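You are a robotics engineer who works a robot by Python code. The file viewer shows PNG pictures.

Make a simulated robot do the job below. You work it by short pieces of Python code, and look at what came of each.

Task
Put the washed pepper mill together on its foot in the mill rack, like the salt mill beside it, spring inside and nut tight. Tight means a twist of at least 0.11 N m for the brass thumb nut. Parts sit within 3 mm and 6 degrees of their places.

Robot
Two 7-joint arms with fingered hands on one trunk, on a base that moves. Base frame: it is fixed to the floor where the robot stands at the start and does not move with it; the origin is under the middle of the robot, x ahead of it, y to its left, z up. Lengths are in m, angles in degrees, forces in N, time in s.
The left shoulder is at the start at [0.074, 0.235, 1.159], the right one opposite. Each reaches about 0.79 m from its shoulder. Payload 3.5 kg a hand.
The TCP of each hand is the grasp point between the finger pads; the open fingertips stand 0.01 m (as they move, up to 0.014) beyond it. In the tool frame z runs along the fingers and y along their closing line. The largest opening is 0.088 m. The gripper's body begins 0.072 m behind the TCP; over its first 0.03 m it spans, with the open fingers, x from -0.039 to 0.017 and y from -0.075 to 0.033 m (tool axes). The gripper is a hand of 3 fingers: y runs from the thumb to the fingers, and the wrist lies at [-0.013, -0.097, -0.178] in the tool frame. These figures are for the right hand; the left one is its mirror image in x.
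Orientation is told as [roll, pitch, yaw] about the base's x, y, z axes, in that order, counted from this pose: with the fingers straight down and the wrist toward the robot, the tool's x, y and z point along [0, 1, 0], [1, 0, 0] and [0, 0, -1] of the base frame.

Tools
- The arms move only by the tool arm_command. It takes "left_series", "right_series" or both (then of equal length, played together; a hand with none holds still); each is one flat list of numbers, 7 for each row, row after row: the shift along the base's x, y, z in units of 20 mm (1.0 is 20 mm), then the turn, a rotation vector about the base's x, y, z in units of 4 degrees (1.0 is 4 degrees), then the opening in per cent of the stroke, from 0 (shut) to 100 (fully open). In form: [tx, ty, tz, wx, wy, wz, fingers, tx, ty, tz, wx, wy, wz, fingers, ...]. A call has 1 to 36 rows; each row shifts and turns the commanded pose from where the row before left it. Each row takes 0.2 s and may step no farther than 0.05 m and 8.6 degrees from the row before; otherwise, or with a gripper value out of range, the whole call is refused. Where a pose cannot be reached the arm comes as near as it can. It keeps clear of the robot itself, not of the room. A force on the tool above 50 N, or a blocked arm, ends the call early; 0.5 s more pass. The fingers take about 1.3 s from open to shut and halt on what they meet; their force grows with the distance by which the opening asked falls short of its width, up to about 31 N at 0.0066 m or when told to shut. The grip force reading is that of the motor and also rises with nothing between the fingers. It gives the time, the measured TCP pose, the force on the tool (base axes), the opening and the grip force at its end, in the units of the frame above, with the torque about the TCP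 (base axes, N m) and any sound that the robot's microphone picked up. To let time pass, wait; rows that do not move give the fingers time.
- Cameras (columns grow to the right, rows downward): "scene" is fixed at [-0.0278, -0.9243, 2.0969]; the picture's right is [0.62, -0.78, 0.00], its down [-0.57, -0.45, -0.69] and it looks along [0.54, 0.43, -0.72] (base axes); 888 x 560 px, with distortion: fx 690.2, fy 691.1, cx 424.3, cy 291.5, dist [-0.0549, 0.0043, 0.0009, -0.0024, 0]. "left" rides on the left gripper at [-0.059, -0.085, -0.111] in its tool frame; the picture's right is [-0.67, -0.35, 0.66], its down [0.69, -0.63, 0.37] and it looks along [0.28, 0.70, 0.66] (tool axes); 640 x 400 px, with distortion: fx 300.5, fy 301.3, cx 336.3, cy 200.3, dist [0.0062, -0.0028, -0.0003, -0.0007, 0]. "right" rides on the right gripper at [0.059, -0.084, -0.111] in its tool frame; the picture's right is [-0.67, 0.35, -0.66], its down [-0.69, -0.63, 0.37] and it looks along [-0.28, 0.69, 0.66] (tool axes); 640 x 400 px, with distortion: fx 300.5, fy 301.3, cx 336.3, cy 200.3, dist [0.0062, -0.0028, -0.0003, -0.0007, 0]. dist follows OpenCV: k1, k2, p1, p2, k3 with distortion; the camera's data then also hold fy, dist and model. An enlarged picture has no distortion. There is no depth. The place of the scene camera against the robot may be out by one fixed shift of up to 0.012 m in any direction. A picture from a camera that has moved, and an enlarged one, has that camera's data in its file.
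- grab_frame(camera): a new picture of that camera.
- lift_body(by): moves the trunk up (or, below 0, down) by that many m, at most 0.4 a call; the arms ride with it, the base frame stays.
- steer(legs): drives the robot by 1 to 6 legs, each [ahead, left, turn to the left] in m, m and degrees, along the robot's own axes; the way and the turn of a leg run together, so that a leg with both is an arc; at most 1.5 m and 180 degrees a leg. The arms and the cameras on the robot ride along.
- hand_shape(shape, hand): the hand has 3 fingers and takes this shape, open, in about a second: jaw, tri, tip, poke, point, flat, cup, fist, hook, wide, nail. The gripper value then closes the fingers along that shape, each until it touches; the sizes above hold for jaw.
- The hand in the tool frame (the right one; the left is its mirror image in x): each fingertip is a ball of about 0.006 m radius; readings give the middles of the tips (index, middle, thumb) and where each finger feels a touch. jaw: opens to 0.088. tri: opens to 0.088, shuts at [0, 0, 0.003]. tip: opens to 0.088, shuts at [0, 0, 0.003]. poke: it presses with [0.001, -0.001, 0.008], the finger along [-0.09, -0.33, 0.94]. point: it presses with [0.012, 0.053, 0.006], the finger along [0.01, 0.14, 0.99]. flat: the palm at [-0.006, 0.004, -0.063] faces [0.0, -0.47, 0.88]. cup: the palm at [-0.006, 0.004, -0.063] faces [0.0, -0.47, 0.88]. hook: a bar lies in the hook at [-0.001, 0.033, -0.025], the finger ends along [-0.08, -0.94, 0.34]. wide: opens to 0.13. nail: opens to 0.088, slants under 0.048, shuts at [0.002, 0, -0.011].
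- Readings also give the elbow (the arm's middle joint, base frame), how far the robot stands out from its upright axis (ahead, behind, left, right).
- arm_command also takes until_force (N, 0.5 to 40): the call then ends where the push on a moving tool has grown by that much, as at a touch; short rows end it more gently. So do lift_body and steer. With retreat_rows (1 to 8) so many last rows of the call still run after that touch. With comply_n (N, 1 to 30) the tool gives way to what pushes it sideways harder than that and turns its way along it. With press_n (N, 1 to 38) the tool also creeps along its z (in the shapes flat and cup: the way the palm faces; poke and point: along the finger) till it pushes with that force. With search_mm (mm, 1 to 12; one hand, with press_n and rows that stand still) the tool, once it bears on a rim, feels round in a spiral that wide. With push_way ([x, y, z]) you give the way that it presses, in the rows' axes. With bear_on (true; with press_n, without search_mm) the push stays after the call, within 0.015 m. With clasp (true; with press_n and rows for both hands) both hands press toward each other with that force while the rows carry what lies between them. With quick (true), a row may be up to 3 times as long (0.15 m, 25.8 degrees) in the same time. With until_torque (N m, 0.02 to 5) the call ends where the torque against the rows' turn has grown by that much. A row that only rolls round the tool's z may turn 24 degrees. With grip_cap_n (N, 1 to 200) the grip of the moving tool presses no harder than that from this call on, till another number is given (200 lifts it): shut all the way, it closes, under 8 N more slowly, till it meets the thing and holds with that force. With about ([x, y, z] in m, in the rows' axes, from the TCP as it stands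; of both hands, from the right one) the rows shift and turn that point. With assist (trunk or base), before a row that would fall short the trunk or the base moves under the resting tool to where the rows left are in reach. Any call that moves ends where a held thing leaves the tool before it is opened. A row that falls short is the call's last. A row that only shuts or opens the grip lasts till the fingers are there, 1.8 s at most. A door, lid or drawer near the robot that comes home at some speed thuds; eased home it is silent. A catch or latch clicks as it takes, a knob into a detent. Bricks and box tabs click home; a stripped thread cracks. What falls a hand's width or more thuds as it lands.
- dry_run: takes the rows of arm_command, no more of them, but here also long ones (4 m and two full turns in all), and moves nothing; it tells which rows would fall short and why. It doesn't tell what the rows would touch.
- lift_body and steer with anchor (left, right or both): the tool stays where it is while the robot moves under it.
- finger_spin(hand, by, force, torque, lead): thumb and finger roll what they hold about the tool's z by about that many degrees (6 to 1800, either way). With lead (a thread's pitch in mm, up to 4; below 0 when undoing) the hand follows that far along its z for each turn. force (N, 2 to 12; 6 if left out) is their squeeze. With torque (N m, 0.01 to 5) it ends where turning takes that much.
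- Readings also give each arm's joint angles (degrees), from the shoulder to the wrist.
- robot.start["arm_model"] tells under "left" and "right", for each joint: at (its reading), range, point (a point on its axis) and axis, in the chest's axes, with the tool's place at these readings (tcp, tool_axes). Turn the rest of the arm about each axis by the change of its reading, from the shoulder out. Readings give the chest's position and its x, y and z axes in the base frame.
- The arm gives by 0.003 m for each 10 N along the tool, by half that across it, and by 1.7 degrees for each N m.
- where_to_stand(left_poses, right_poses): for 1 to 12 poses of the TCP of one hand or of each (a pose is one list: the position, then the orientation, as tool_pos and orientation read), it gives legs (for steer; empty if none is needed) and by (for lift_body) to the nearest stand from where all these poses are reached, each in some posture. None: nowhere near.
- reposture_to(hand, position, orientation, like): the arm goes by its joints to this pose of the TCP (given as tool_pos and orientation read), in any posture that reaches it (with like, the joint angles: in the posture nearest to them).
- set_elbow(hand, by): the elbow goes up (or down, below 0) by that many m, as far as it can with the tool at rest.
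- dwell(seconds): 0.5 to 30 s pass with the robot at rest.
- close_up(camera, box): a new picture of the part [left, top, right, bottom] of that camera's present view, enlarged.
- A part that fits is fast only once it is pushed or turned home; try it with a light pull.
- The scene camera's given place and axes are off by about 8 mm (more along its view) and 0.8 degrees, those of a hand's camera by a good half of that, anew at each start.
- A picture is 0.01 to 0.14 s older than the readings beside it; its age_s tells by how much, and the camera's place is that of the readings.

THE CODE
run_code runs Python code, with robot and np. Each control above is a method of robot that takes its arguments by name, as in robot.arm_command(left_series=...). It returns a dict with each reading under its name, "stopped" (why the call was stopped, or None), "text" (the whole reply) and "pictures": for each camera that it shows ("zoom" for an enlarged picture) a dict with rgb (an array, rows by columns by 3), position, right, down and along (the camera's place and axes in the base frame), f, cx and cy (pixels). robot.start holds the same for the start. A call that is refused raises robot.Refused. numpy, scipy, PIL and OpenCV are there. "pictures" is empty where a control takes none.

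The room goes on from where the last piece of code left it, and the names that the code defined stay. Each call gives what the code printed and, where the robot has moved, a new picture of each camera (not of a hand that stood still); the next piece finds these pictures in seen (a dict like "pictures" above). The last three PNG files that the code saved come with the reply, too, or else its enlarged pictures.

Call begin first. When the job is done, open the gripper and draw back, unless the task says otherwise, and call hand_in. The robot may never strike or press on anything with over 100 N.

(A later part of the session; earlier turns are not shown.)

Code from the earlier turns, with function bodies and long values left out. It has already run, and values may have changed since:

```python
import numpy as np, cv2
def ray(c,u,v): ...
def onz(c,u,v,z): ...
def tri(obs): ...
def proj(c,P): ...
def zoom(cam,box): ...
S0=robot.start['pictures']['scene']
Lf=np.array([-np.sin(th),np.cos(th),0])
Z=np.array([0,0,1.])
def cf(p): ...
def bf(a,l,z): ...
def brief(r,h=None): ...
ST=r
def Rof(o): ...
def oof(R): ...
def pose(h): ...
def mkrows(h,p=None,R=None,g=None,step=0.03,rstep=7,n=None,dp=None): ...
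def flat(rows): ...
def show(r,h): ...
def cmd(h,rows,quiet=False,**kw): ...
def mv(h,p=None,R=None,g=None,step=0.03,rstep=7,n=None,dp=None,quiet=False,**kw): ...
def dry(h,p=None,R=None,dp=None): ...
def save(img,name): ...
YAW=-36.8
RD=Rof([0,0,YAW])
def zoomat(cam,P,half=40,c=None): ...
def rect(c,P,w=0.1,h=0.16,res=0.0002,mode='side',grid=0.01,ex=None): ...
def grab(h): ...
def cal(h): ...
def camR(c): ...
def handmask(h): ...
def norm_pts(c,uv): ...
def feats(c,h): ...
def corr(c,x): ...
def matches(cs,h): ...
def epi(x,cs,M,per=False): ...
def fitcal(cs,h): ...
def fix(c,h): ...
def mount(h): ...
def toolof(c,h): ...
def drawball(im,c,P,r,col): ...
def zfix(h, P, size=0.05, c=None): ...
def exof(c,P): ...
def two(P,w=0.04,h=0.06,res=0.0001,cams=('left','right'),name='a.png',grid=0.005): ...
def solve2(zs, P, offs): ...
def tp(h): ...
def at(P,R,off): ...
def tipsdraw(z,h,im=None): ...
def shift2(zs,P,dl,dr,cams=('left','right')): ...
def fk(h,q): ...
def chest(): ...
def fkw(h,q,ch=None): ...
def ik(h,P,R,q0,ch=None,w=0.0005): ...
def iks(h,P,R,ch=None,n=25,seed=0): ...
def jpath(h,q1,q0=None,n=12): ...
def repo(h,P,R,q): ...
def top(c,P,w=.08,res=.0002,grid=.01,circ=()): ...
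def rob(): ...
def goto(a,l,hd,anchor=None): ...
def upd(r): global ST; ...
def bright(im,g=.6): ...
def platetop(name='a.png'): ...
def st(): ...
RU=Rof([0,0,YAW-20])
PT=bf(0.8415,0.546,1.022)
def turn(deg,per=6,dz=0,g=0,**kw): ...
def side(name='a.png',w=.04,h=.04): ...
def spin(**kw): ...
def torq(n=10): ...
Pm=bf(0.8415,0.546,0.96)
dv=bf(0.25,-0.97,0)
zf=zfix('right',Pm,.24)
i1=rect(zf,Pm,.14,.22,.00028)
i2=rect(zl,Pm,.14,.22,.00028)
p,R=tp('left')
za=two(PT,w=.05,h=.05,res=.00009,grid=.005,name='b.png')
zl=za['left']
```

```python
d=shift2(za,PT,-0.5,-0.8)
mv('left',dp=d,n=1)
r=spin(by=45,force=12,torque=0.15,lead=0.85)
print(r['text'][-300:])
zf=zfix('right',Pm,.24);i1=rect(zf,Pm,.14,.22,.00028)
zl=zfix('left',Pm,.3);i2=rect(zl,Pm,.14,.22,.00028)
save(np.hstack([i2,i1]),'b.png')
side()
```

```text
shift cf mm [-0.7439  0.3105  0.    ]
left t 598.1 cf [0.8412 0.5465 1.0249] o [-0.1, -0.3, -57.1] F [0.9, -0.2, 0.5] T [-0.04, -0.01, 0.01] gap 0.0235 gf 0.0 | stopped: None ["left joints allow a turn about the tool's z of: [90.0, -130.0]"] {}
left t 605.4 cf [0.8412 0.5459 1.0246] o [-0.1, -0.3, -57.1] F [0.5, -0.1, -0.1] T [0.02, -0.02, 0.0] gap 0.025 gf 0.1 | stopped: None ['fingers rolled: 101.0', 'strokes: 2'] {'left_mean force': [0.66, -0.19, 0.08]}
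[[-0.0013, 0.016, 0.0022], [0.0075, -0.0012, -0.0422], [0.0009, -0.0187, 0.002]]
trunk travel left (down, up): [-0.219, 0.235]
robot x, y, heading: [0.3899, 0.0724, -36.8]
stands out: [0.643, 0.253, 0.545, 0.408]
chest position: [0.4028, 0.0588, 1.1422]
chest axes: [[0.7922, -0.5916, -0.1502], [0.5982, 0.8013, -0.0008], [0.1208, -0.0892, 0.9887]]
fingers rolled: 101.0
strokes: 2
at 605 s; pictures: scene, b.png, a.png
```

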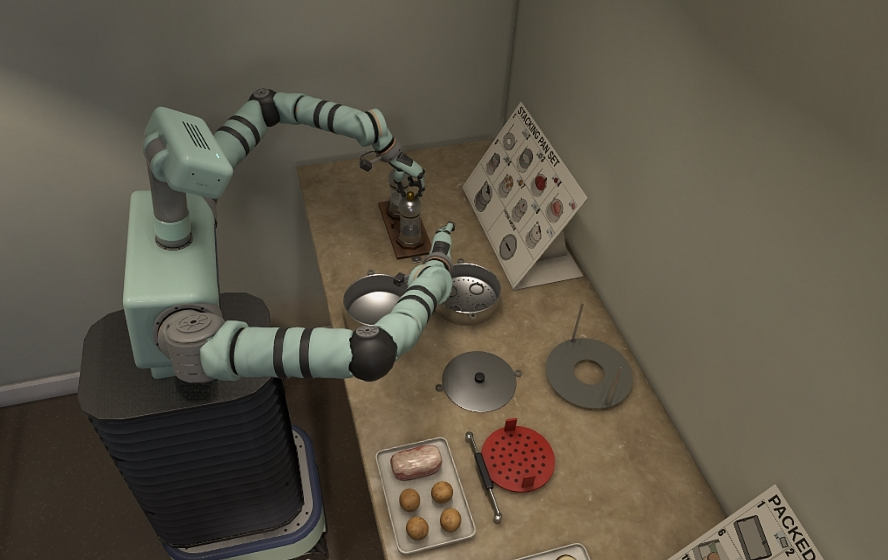

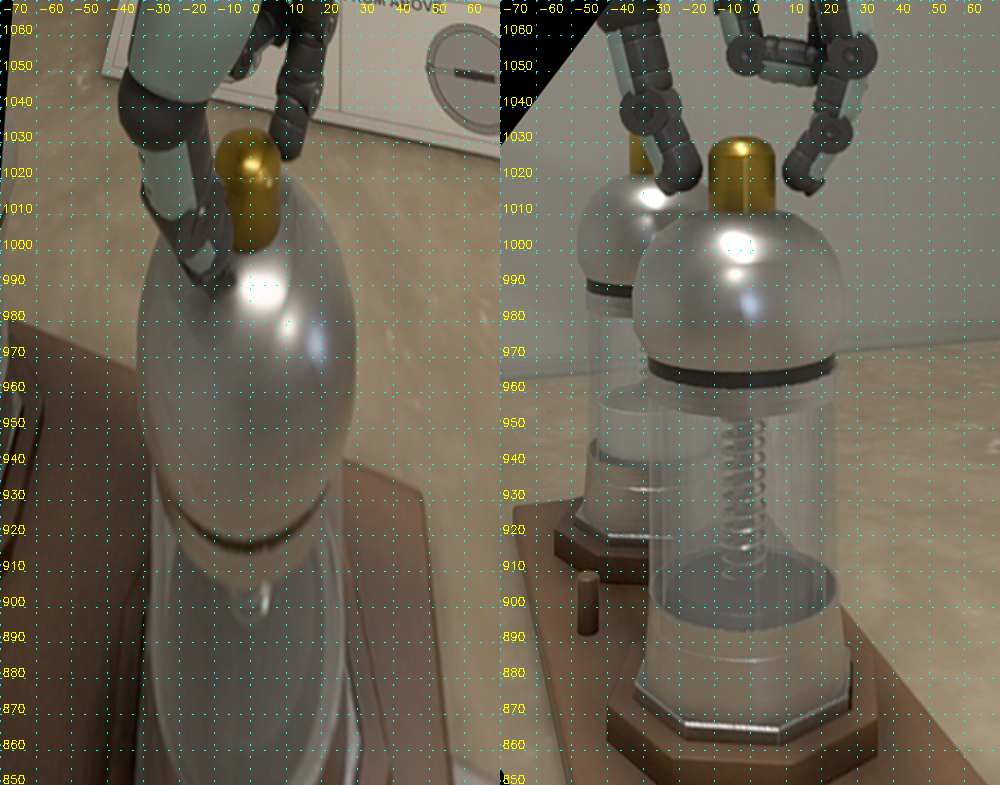

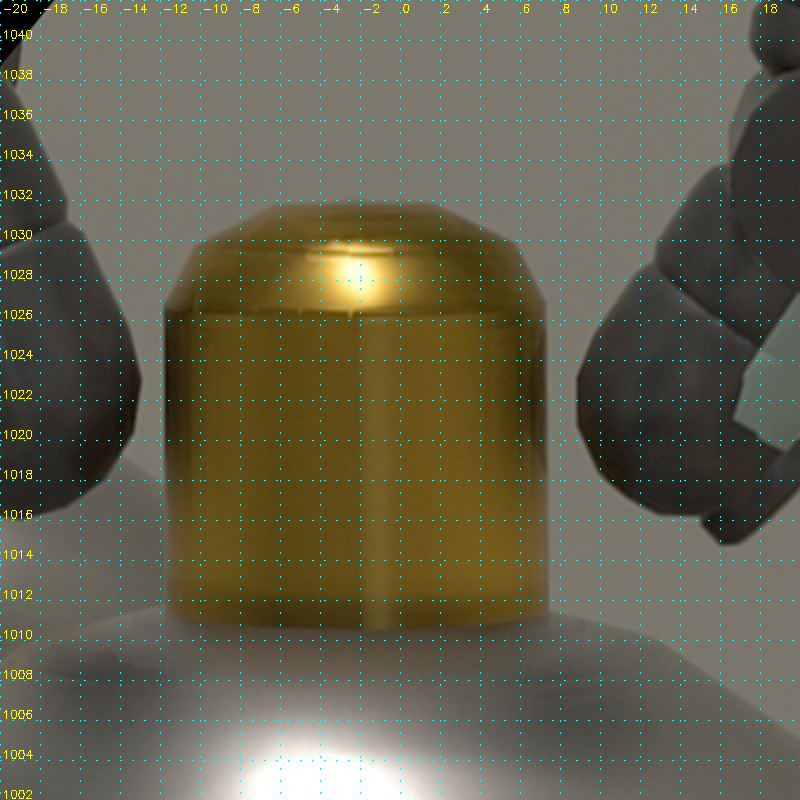

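```python
r=spin(by=360,force=8,torque=0.15,lead=0.85)
print(r['text'][-300:])
zf=zfix('right',Pm,.24);i1=rect(zf,Pm,.14,.22,.00028)
zl=zfix('left',Pm,.3);i2=rect(zl,Pm,.14,.22,.00028)
save(np.hstack([i2,i1]),'b.png')
side()
```

```text
left t 634.0 cf [0.841  0.5462 1.0251] o [-0.1, -0.2, -56.9] F [-0.7, 0.1, -0.1] T [0.01, 0.02, 0.03] gap 0.0217 gf 0.2 | stopped: None ['fingers rolled: 359.0', 'strokes: 13'] {'left_mean force': [-0.05, 0.32, -0.04]}
[[0.0002, 0.0172, 0.0034], [0.0075, -0.0012, -0.0422], [-0.0003, -0.0175, 0.0022]]
runk travel left (down, up): [-0.219, 0.235]
robot x, y, heading: [0.3899, 0.0724, -36.8]
stands out: [0.643, 0.253, 0.545, 0.408]
chest position: [0.4028, 0.0588, 1.1422]
chest axes: [[0.7922, -0.5916, -0.1502], [0.5982, 0.8013, -0.0008], [0.1208, -0.0892, 0.9887]]
fingers rolled: 359.0
strokes: 13
at 634 s; pictures: scene, left, b.png, a.png
```

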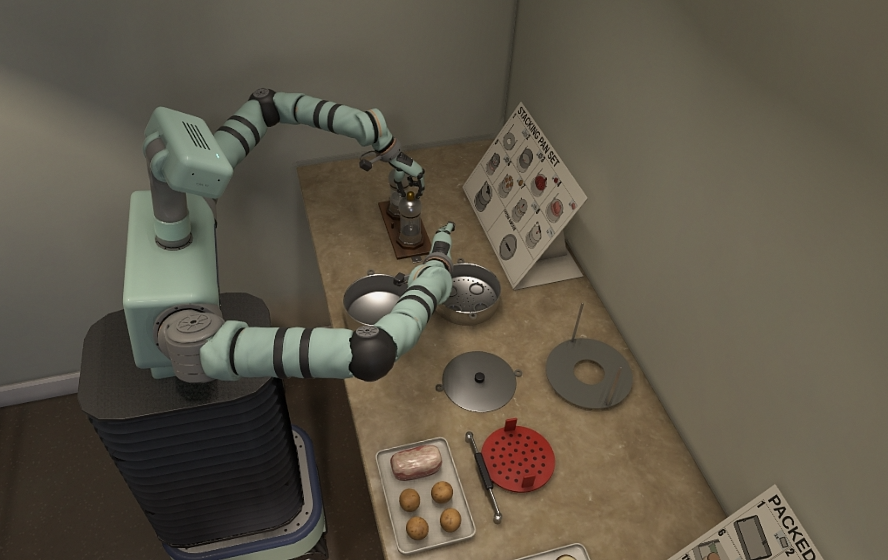

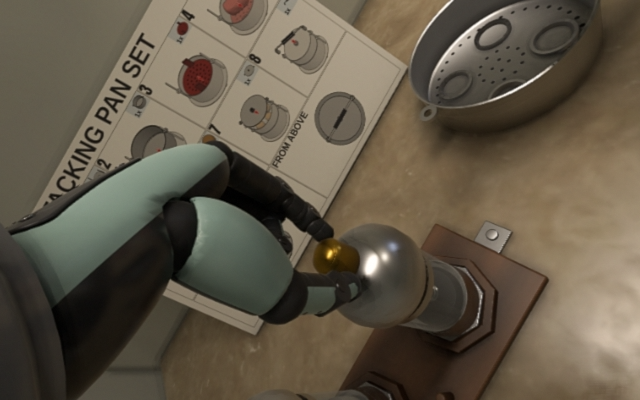

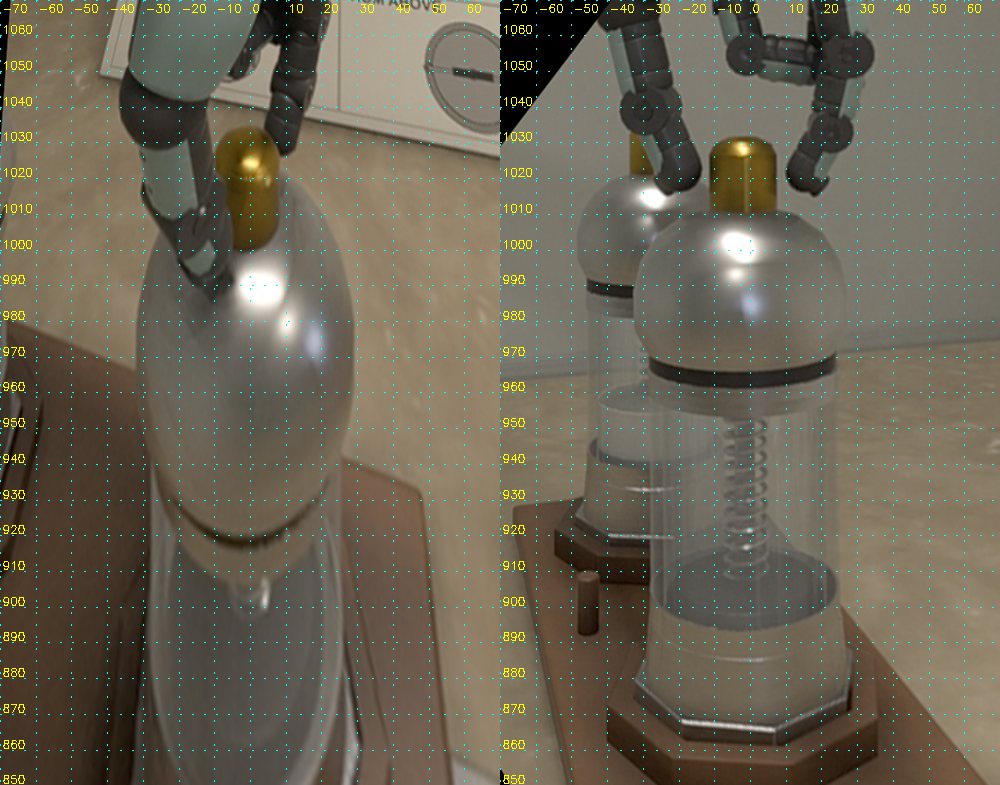

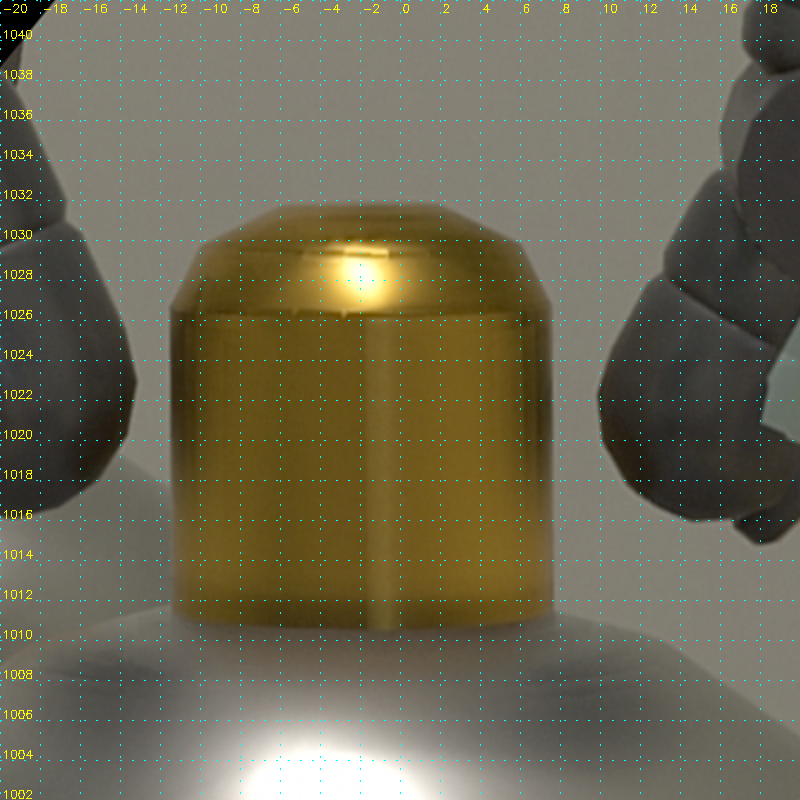

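```python
cmd('left',[[0,0,0,0,0,0,40]]*2,quiet=True)
mv('left',dp=Z*0.035,step=.008,quiet=True)
upd(robot.hand_shape(shape='tri',hand='left'))
RT=Rof([0,0,YAW-10])
mv('left',bf(0.8412,0.5463,1.05),RT,g=36,step=.008,quiet=True)
mv('left',bf(0.8412,0.5463,1.0232),RT,step=.004,until_force=2.5)
cmd('left',[[0,0,0,0,0,0,0]]*6,grip_cap_n=6)
print(ST['left_fingertips'])
za=two(PT,w=.05,h=.05,res=.00009,grid=.005,name='b.png')
```

```text
left t 639.9 cf [0.8409 0.5467 1.0252] o [0.1, -0.1, -46.7] F [0.7, -0.5, -1.2] T [0.0, 0.03, 0.0] gap 0.0325 gf 0.0 | stopped: None ["left joints allow a turn about the tool's z of: [100.0, -120.0]"] {}
left t 642.2 cf [0.8411 0.5466 1.0252] o [0.1, -0.1, -46.7] F [0.0, -1.1, -0.1] T [-0.03, 0.02, -0.02] gap 0.0139 gf 4.5 | stopped: None ["left joints allow a turn about the tool's z of: [100.0, -120.0]"] {'left_mean force': [0.26, -0.36, 0.21], 'left_touch': [[-0.0042, 0.0084, 0.0033], [0.0048, 0.0088, 0.0031], [-0.0001, -0.0084, 0.001]]}
[[-0.0077, 0.0124, 0.0038], [0.0065, 0.0123, 0.0027], [0.0003, -0.0123, 0.0019]]
left ex(cf) [ 0.4169 -0.909 ] elev 45.7 dist 0.156
right ex(cf) [ 0.9632 -0.2688] elev 4.4 dist 0.303
at 642 s; pictures: scene, left, b.png
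```

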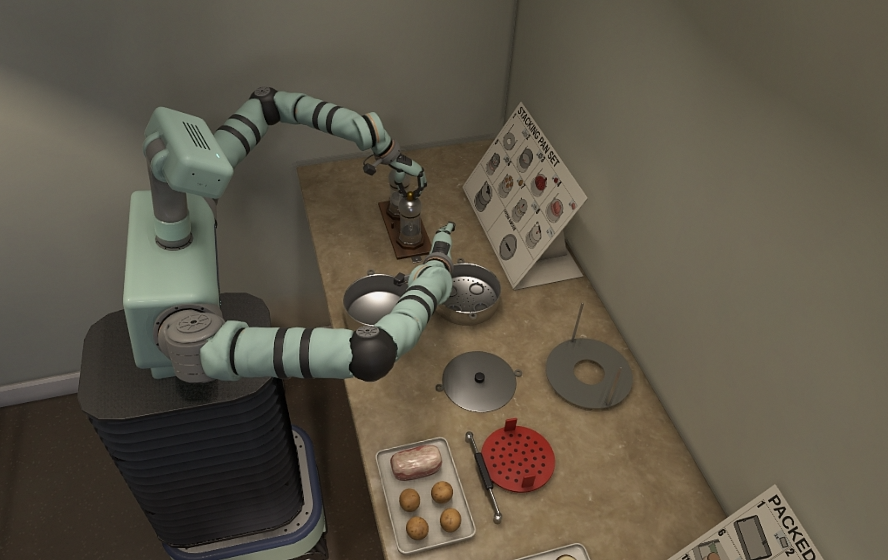

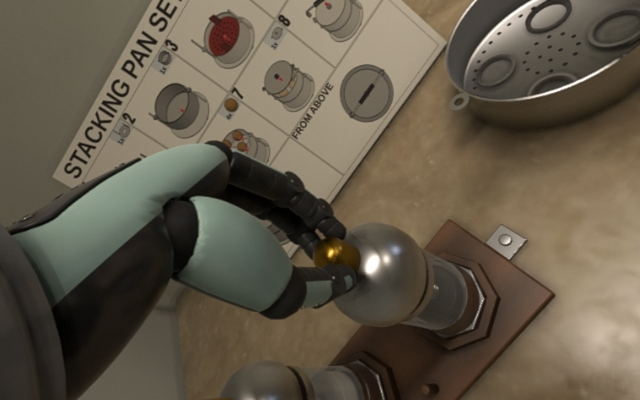

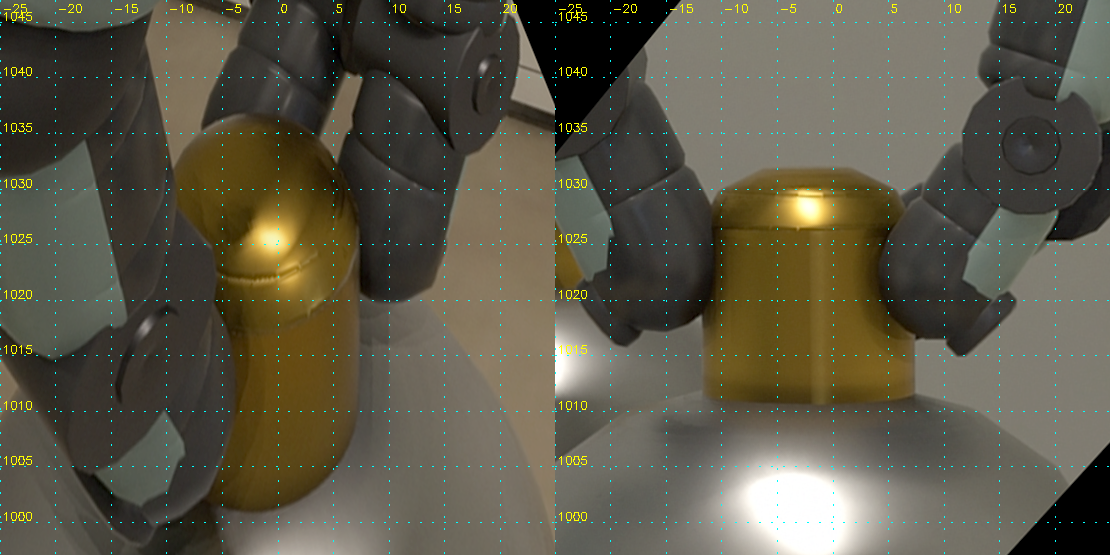

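```python
cmd('left',[[0,0,0,0,0,0,30]]*1,quiet=True)
mv('left',dp=-Z*0.0016,n=2,quiet=True)
cmd('left',[[0,0,0,0,0,0,0]]*5,grip_cap_n=6)
r0=cmd('left',[[0,0,0,0,0,0,0]]*5,grip_cap_n=30)
y0=ST['left_orientation'][2]
r1=turn(36,per=2,until_torque=0.14,quiet=True)
r2=cmd('left',[[0,0,0,0,0,0,45]]*2,quiet=True)
print('turned',y0-r1['left_orientation'][2],r1['stopped'],r1['left_wrist_torque'],r1['left_ft_force'],r1['left_fingertips'],r1.get('left_touch'))
for r in(r1,r2): print([l for l in r['text'].split('\n') if not l.startswith(('left_','right_','time_s','trunk travel','robot x','stands out','chest','at '))])
mv('left',dp=Z*0.04,step=.008)
zf=zfix('right',Pm,.24);i1=rect(zf,Pm,.14,.22,.00028)
zl=zfix('left',Pm,.3);i2=rect(zl,Pm,.14,.22,.00028)
save(np.hstack([i2,i1]),'b.png')
side()
```

```text
left t 646.2 cf [0.8405 0.5467 1.0237] o [0.2, -0.1, -46.7] F [0.7, -0.9, 0.2] T [0.02, 0.0, 0.05] gap 0.0137 gf 5.1 | stopped: None ["left joints allow a turn about the tool's z of: [100.0, -120.0]"] {'left_mean force': [0.64, -0.43, 0.31], 'left_touch': [[-0.0046, 0.0092, 0.0031], [0.004, 0.008, 0.0025], [0.0003, -0.009, 0.002]]}
left t 647.3 cf [0.8405 0.5465 1.0235] o [0.1, -0.2, -46.8] F [0.2, -0.4, -0.3] T [-0.04, -0.14, 0.06] gap 0.0072 gf 30.4 | stopped: None ["left joints allow a turn about the tool's z of: [100.0, -120.0]"] {'left_mean force': [0.34, -0.08, 0.21], 'left_touch': [[-0.009, 0.0061, 0.0029], [0.0054, 0.0077, 0.0066], [-0.0006, -0.0073, 0.0014]]}
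turned 24.400000000000006 stopped in row 13 (left hand): the torque grew by the amount asked; the commanded pose is now the measured one [-0.01, -0.11, 0.15] [1.7, 1.4, -0.1] [[-0.008, 0.0116, 0.0032], [0.0105, 0.0084, 0.0033], [-0.003, -0.0101, 0.0011]] [[-0.0072, 0.0088, 0.0024], [0.0055, 0.006, 0.0068], [-0.002, -0.0071, 0.0012]]
["left joints allow a turn about the tool's z of: [80.0, -140.0]", 'stopped in row 13 (left hand): the torque grew by the amount asked; the commanded pose is now the measured one']
["left joints allow a turn about the tool's z of: [80.0, -140.0]"]
left t 653.8 cf [0.8405 0.5476 1.0633] o [0.3, -0.3, -71.2] F [0.9, -0.6, 0.5] T [0.02, 0.03, 0.02] gap 0.0402 gf 0.0 | stopped: None ["left joints allow a turn about the tool's z of: [70.0, -140.0]"] {}
at 654 s; pictures: scene, left, b.png, a.png
```

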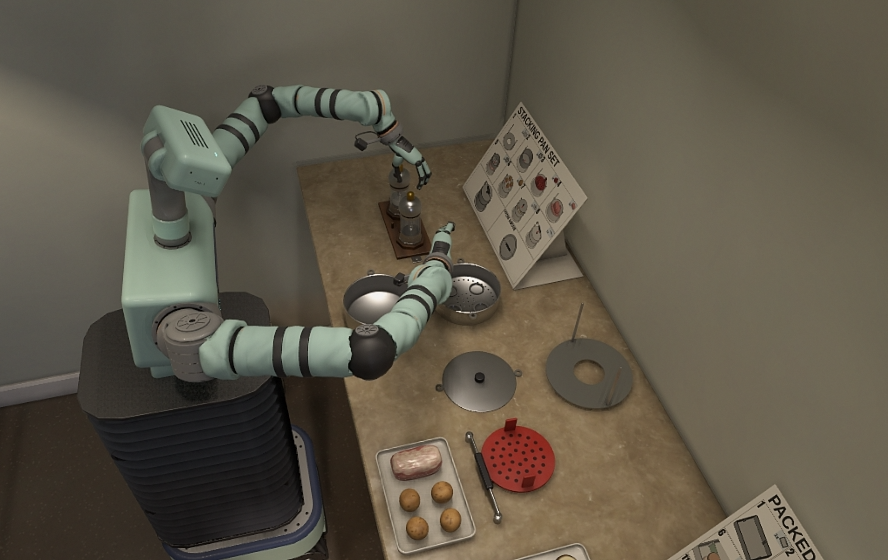

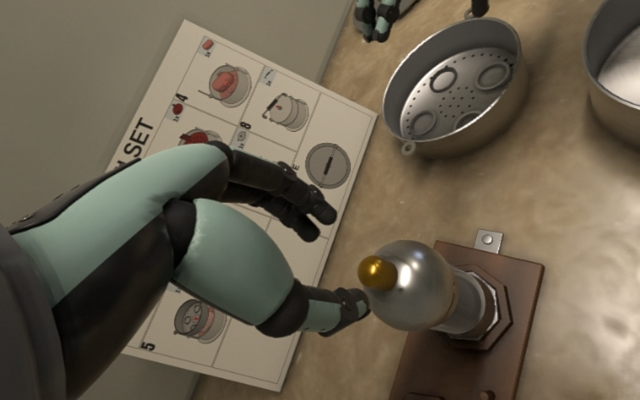

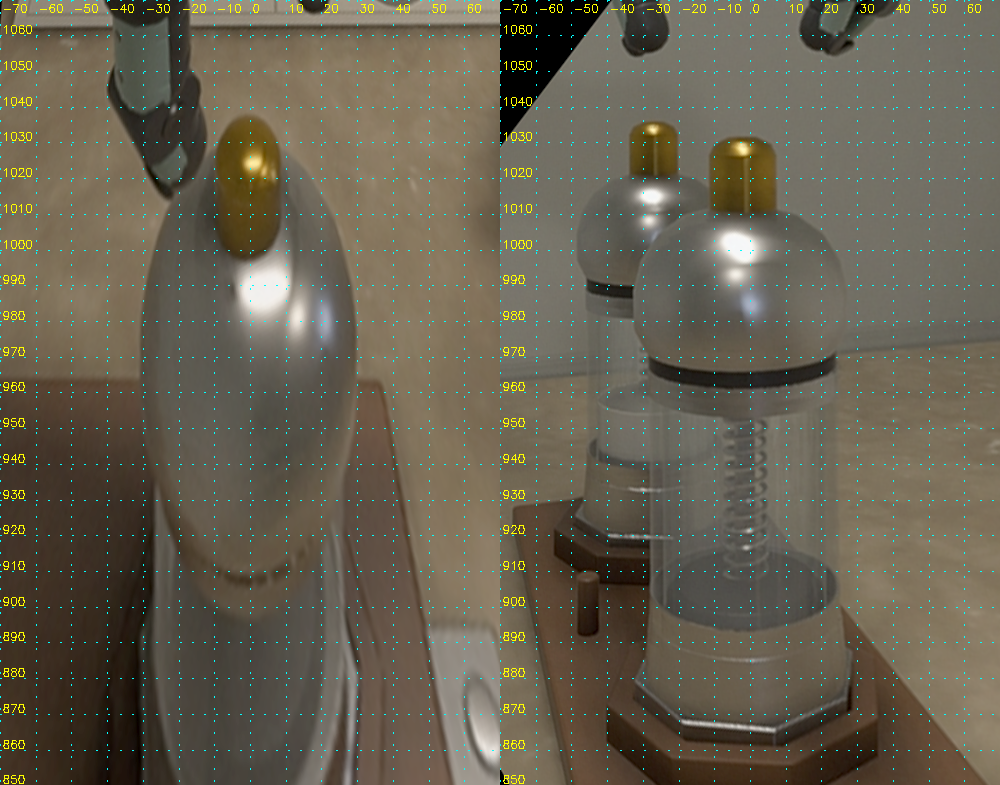

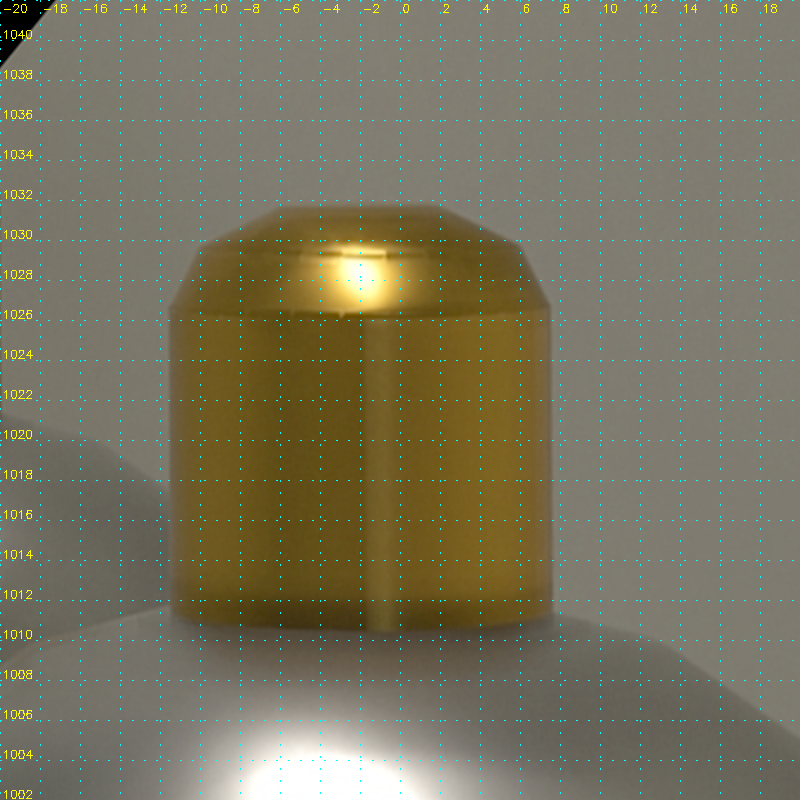

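```python
mv('left',bf(0.74,0.62,1.10),RD,g=100,step=.02,quiet=True)
mv('left',bf(0.66,0.66,0.99),Rof([0,-20,YAW]),step=.02,rstep=5);st()
Pc=bf(0.840,0.606,0.95)
zl=zfix('left',Pc,.26);save(rect(zl,Pc,.24,.21,.0003,ex=-Lf),'a.png')
mv('left',bf(0.68,0.66,1.16),RD,step=.02,rstep=5,quiet=True)
mv('right',bf(0.78,0.22,1.13),Rof([0,-25,YAW+30]),step=.02,rstep=5)
mv('right',bf(0.62,0.04,1.17),Rof([0,0,YAW]),step=.02,rstep=5)
r=upd(robot.steer(legs=[[-0.15,0,0]]));print(r['stopped'])
upd(robot.dwell(seconds=2))
s=grab('scene')
d=np.abs(s['rgb'].astype(int)-S0['rgb'].astype(int)).max(2)
save(np.hstack([s['rgb'][100:560,180:740],np.dstack([np.clip(d*4,0,255).astype(np.uint8)]*3)[100:560,180:740]]),'b.png')
save(bright(zoom('scene',[350,150,460,270])['rgb'],.8),'c.png')
```

```text
left t 658.6 cf [0.6613 0.6604 0.9884] o [0.0, -19.9, -37.0] F [0.3, 0.6, 0.7] T [0.0, 0.0, -0.01] gap 0.0874 gf 0.0 | stopped: None ["left joints allow a turn about the tool's z of: [20.0, 0.0]"] {}
   q [1.1, 146.7, -32.3, 144.2, -18.0, -41.2, 172.0] elbow [0.3781 0.7037 1.3796]
right t 663.8 cf [0.7814 0.22   1.1293] o [0.2, -25.1, -6.6] F [-0.2, 0.5, 0.2] T [0.0, 0.0, 0.05] gap 0.0877 gf 0.0 | stopped: None ["right joints allow a turn about the tool's z of: [350.0, -20.0]"] {}
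right t 667.0 cf [0.6201 0.0384 1.1719] o [-0.1, 0.1, -36.8] F [-0.1, -0.3, 0.6] T [0.03, -0.02, 0.05] gap 0.0877 gf 0.1 | stopped: None ["right joints allow a turn about the tool's z of: [320.0, -20.0]"] {}
None
at 671 s; pictures: scene, right, left, a.png, b.png, c.png
```

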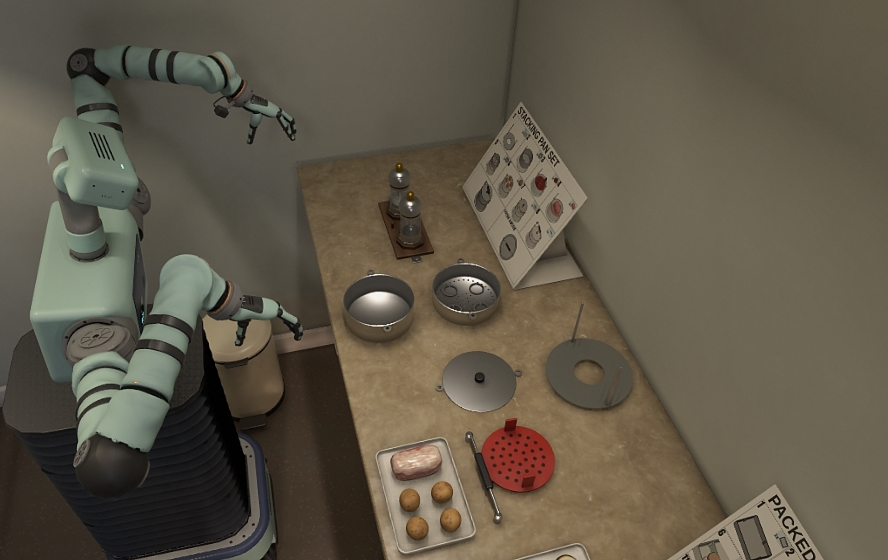

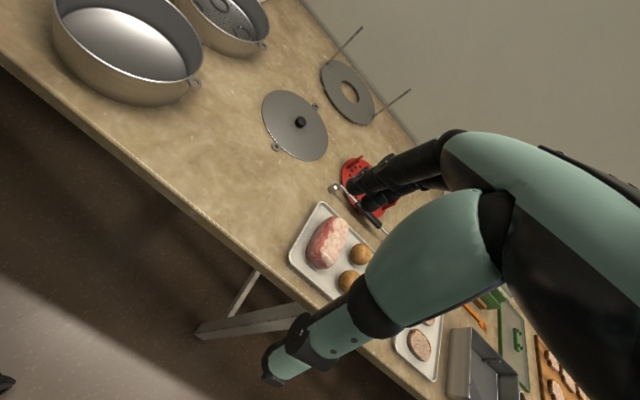

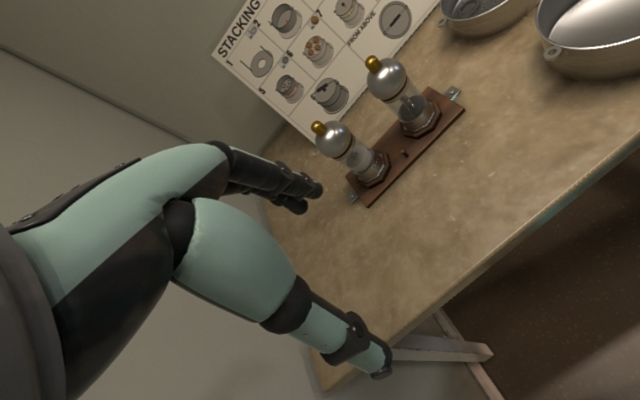

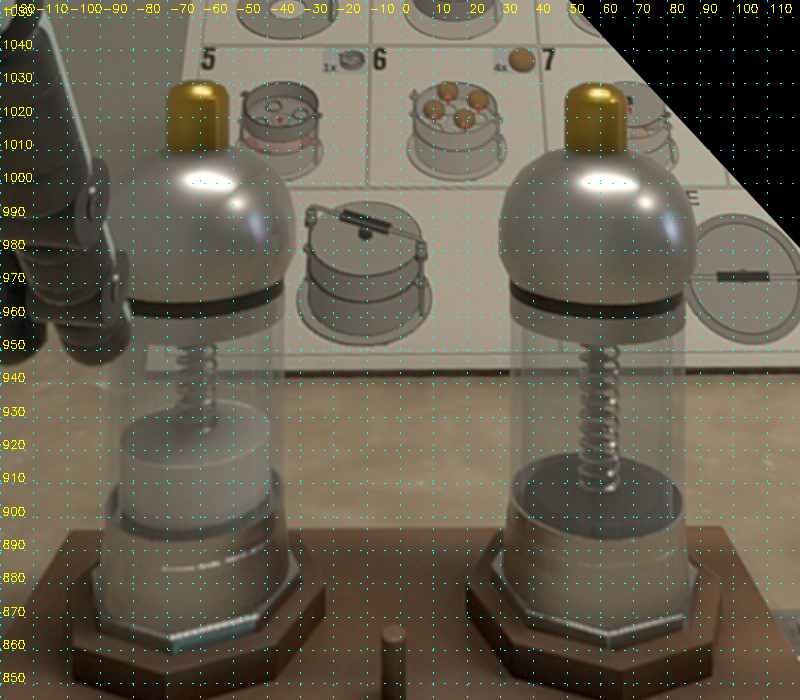

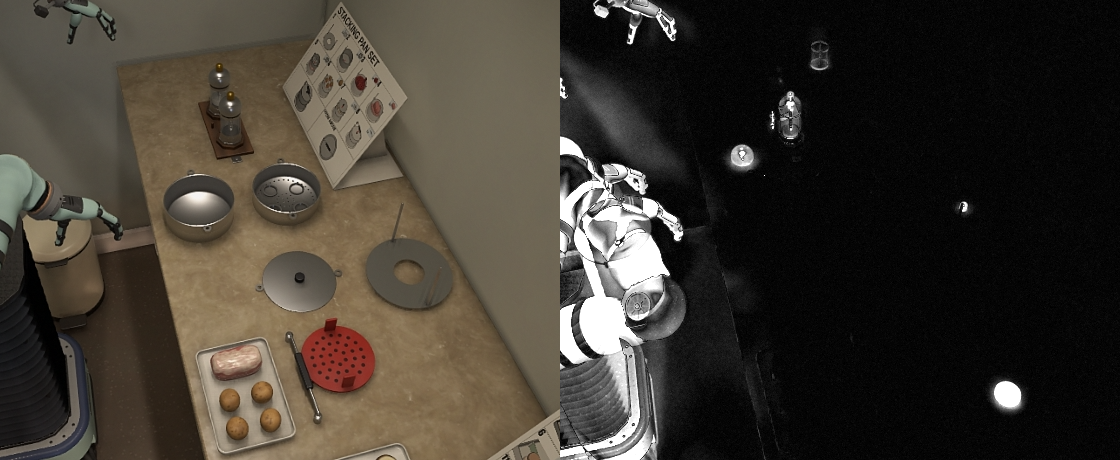

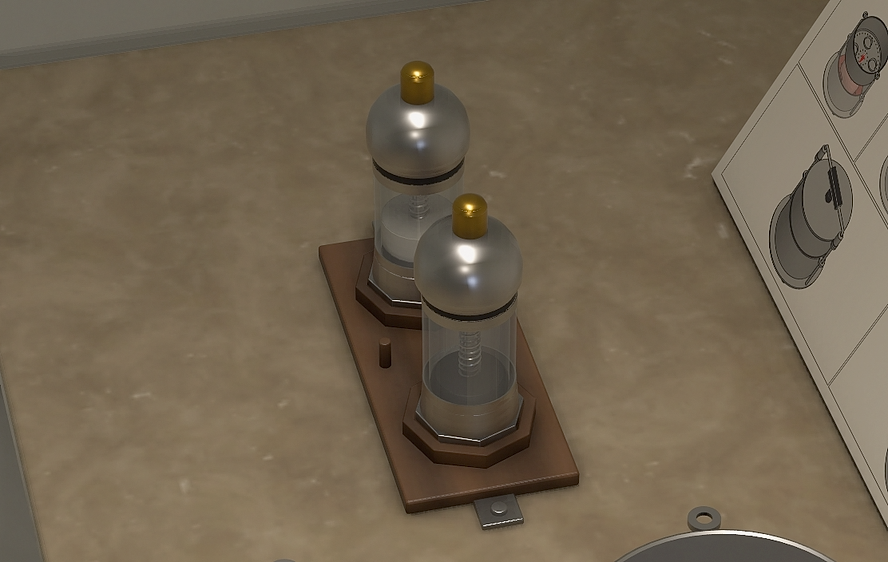

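Request:
hand_in()

```text
Handed in.
```

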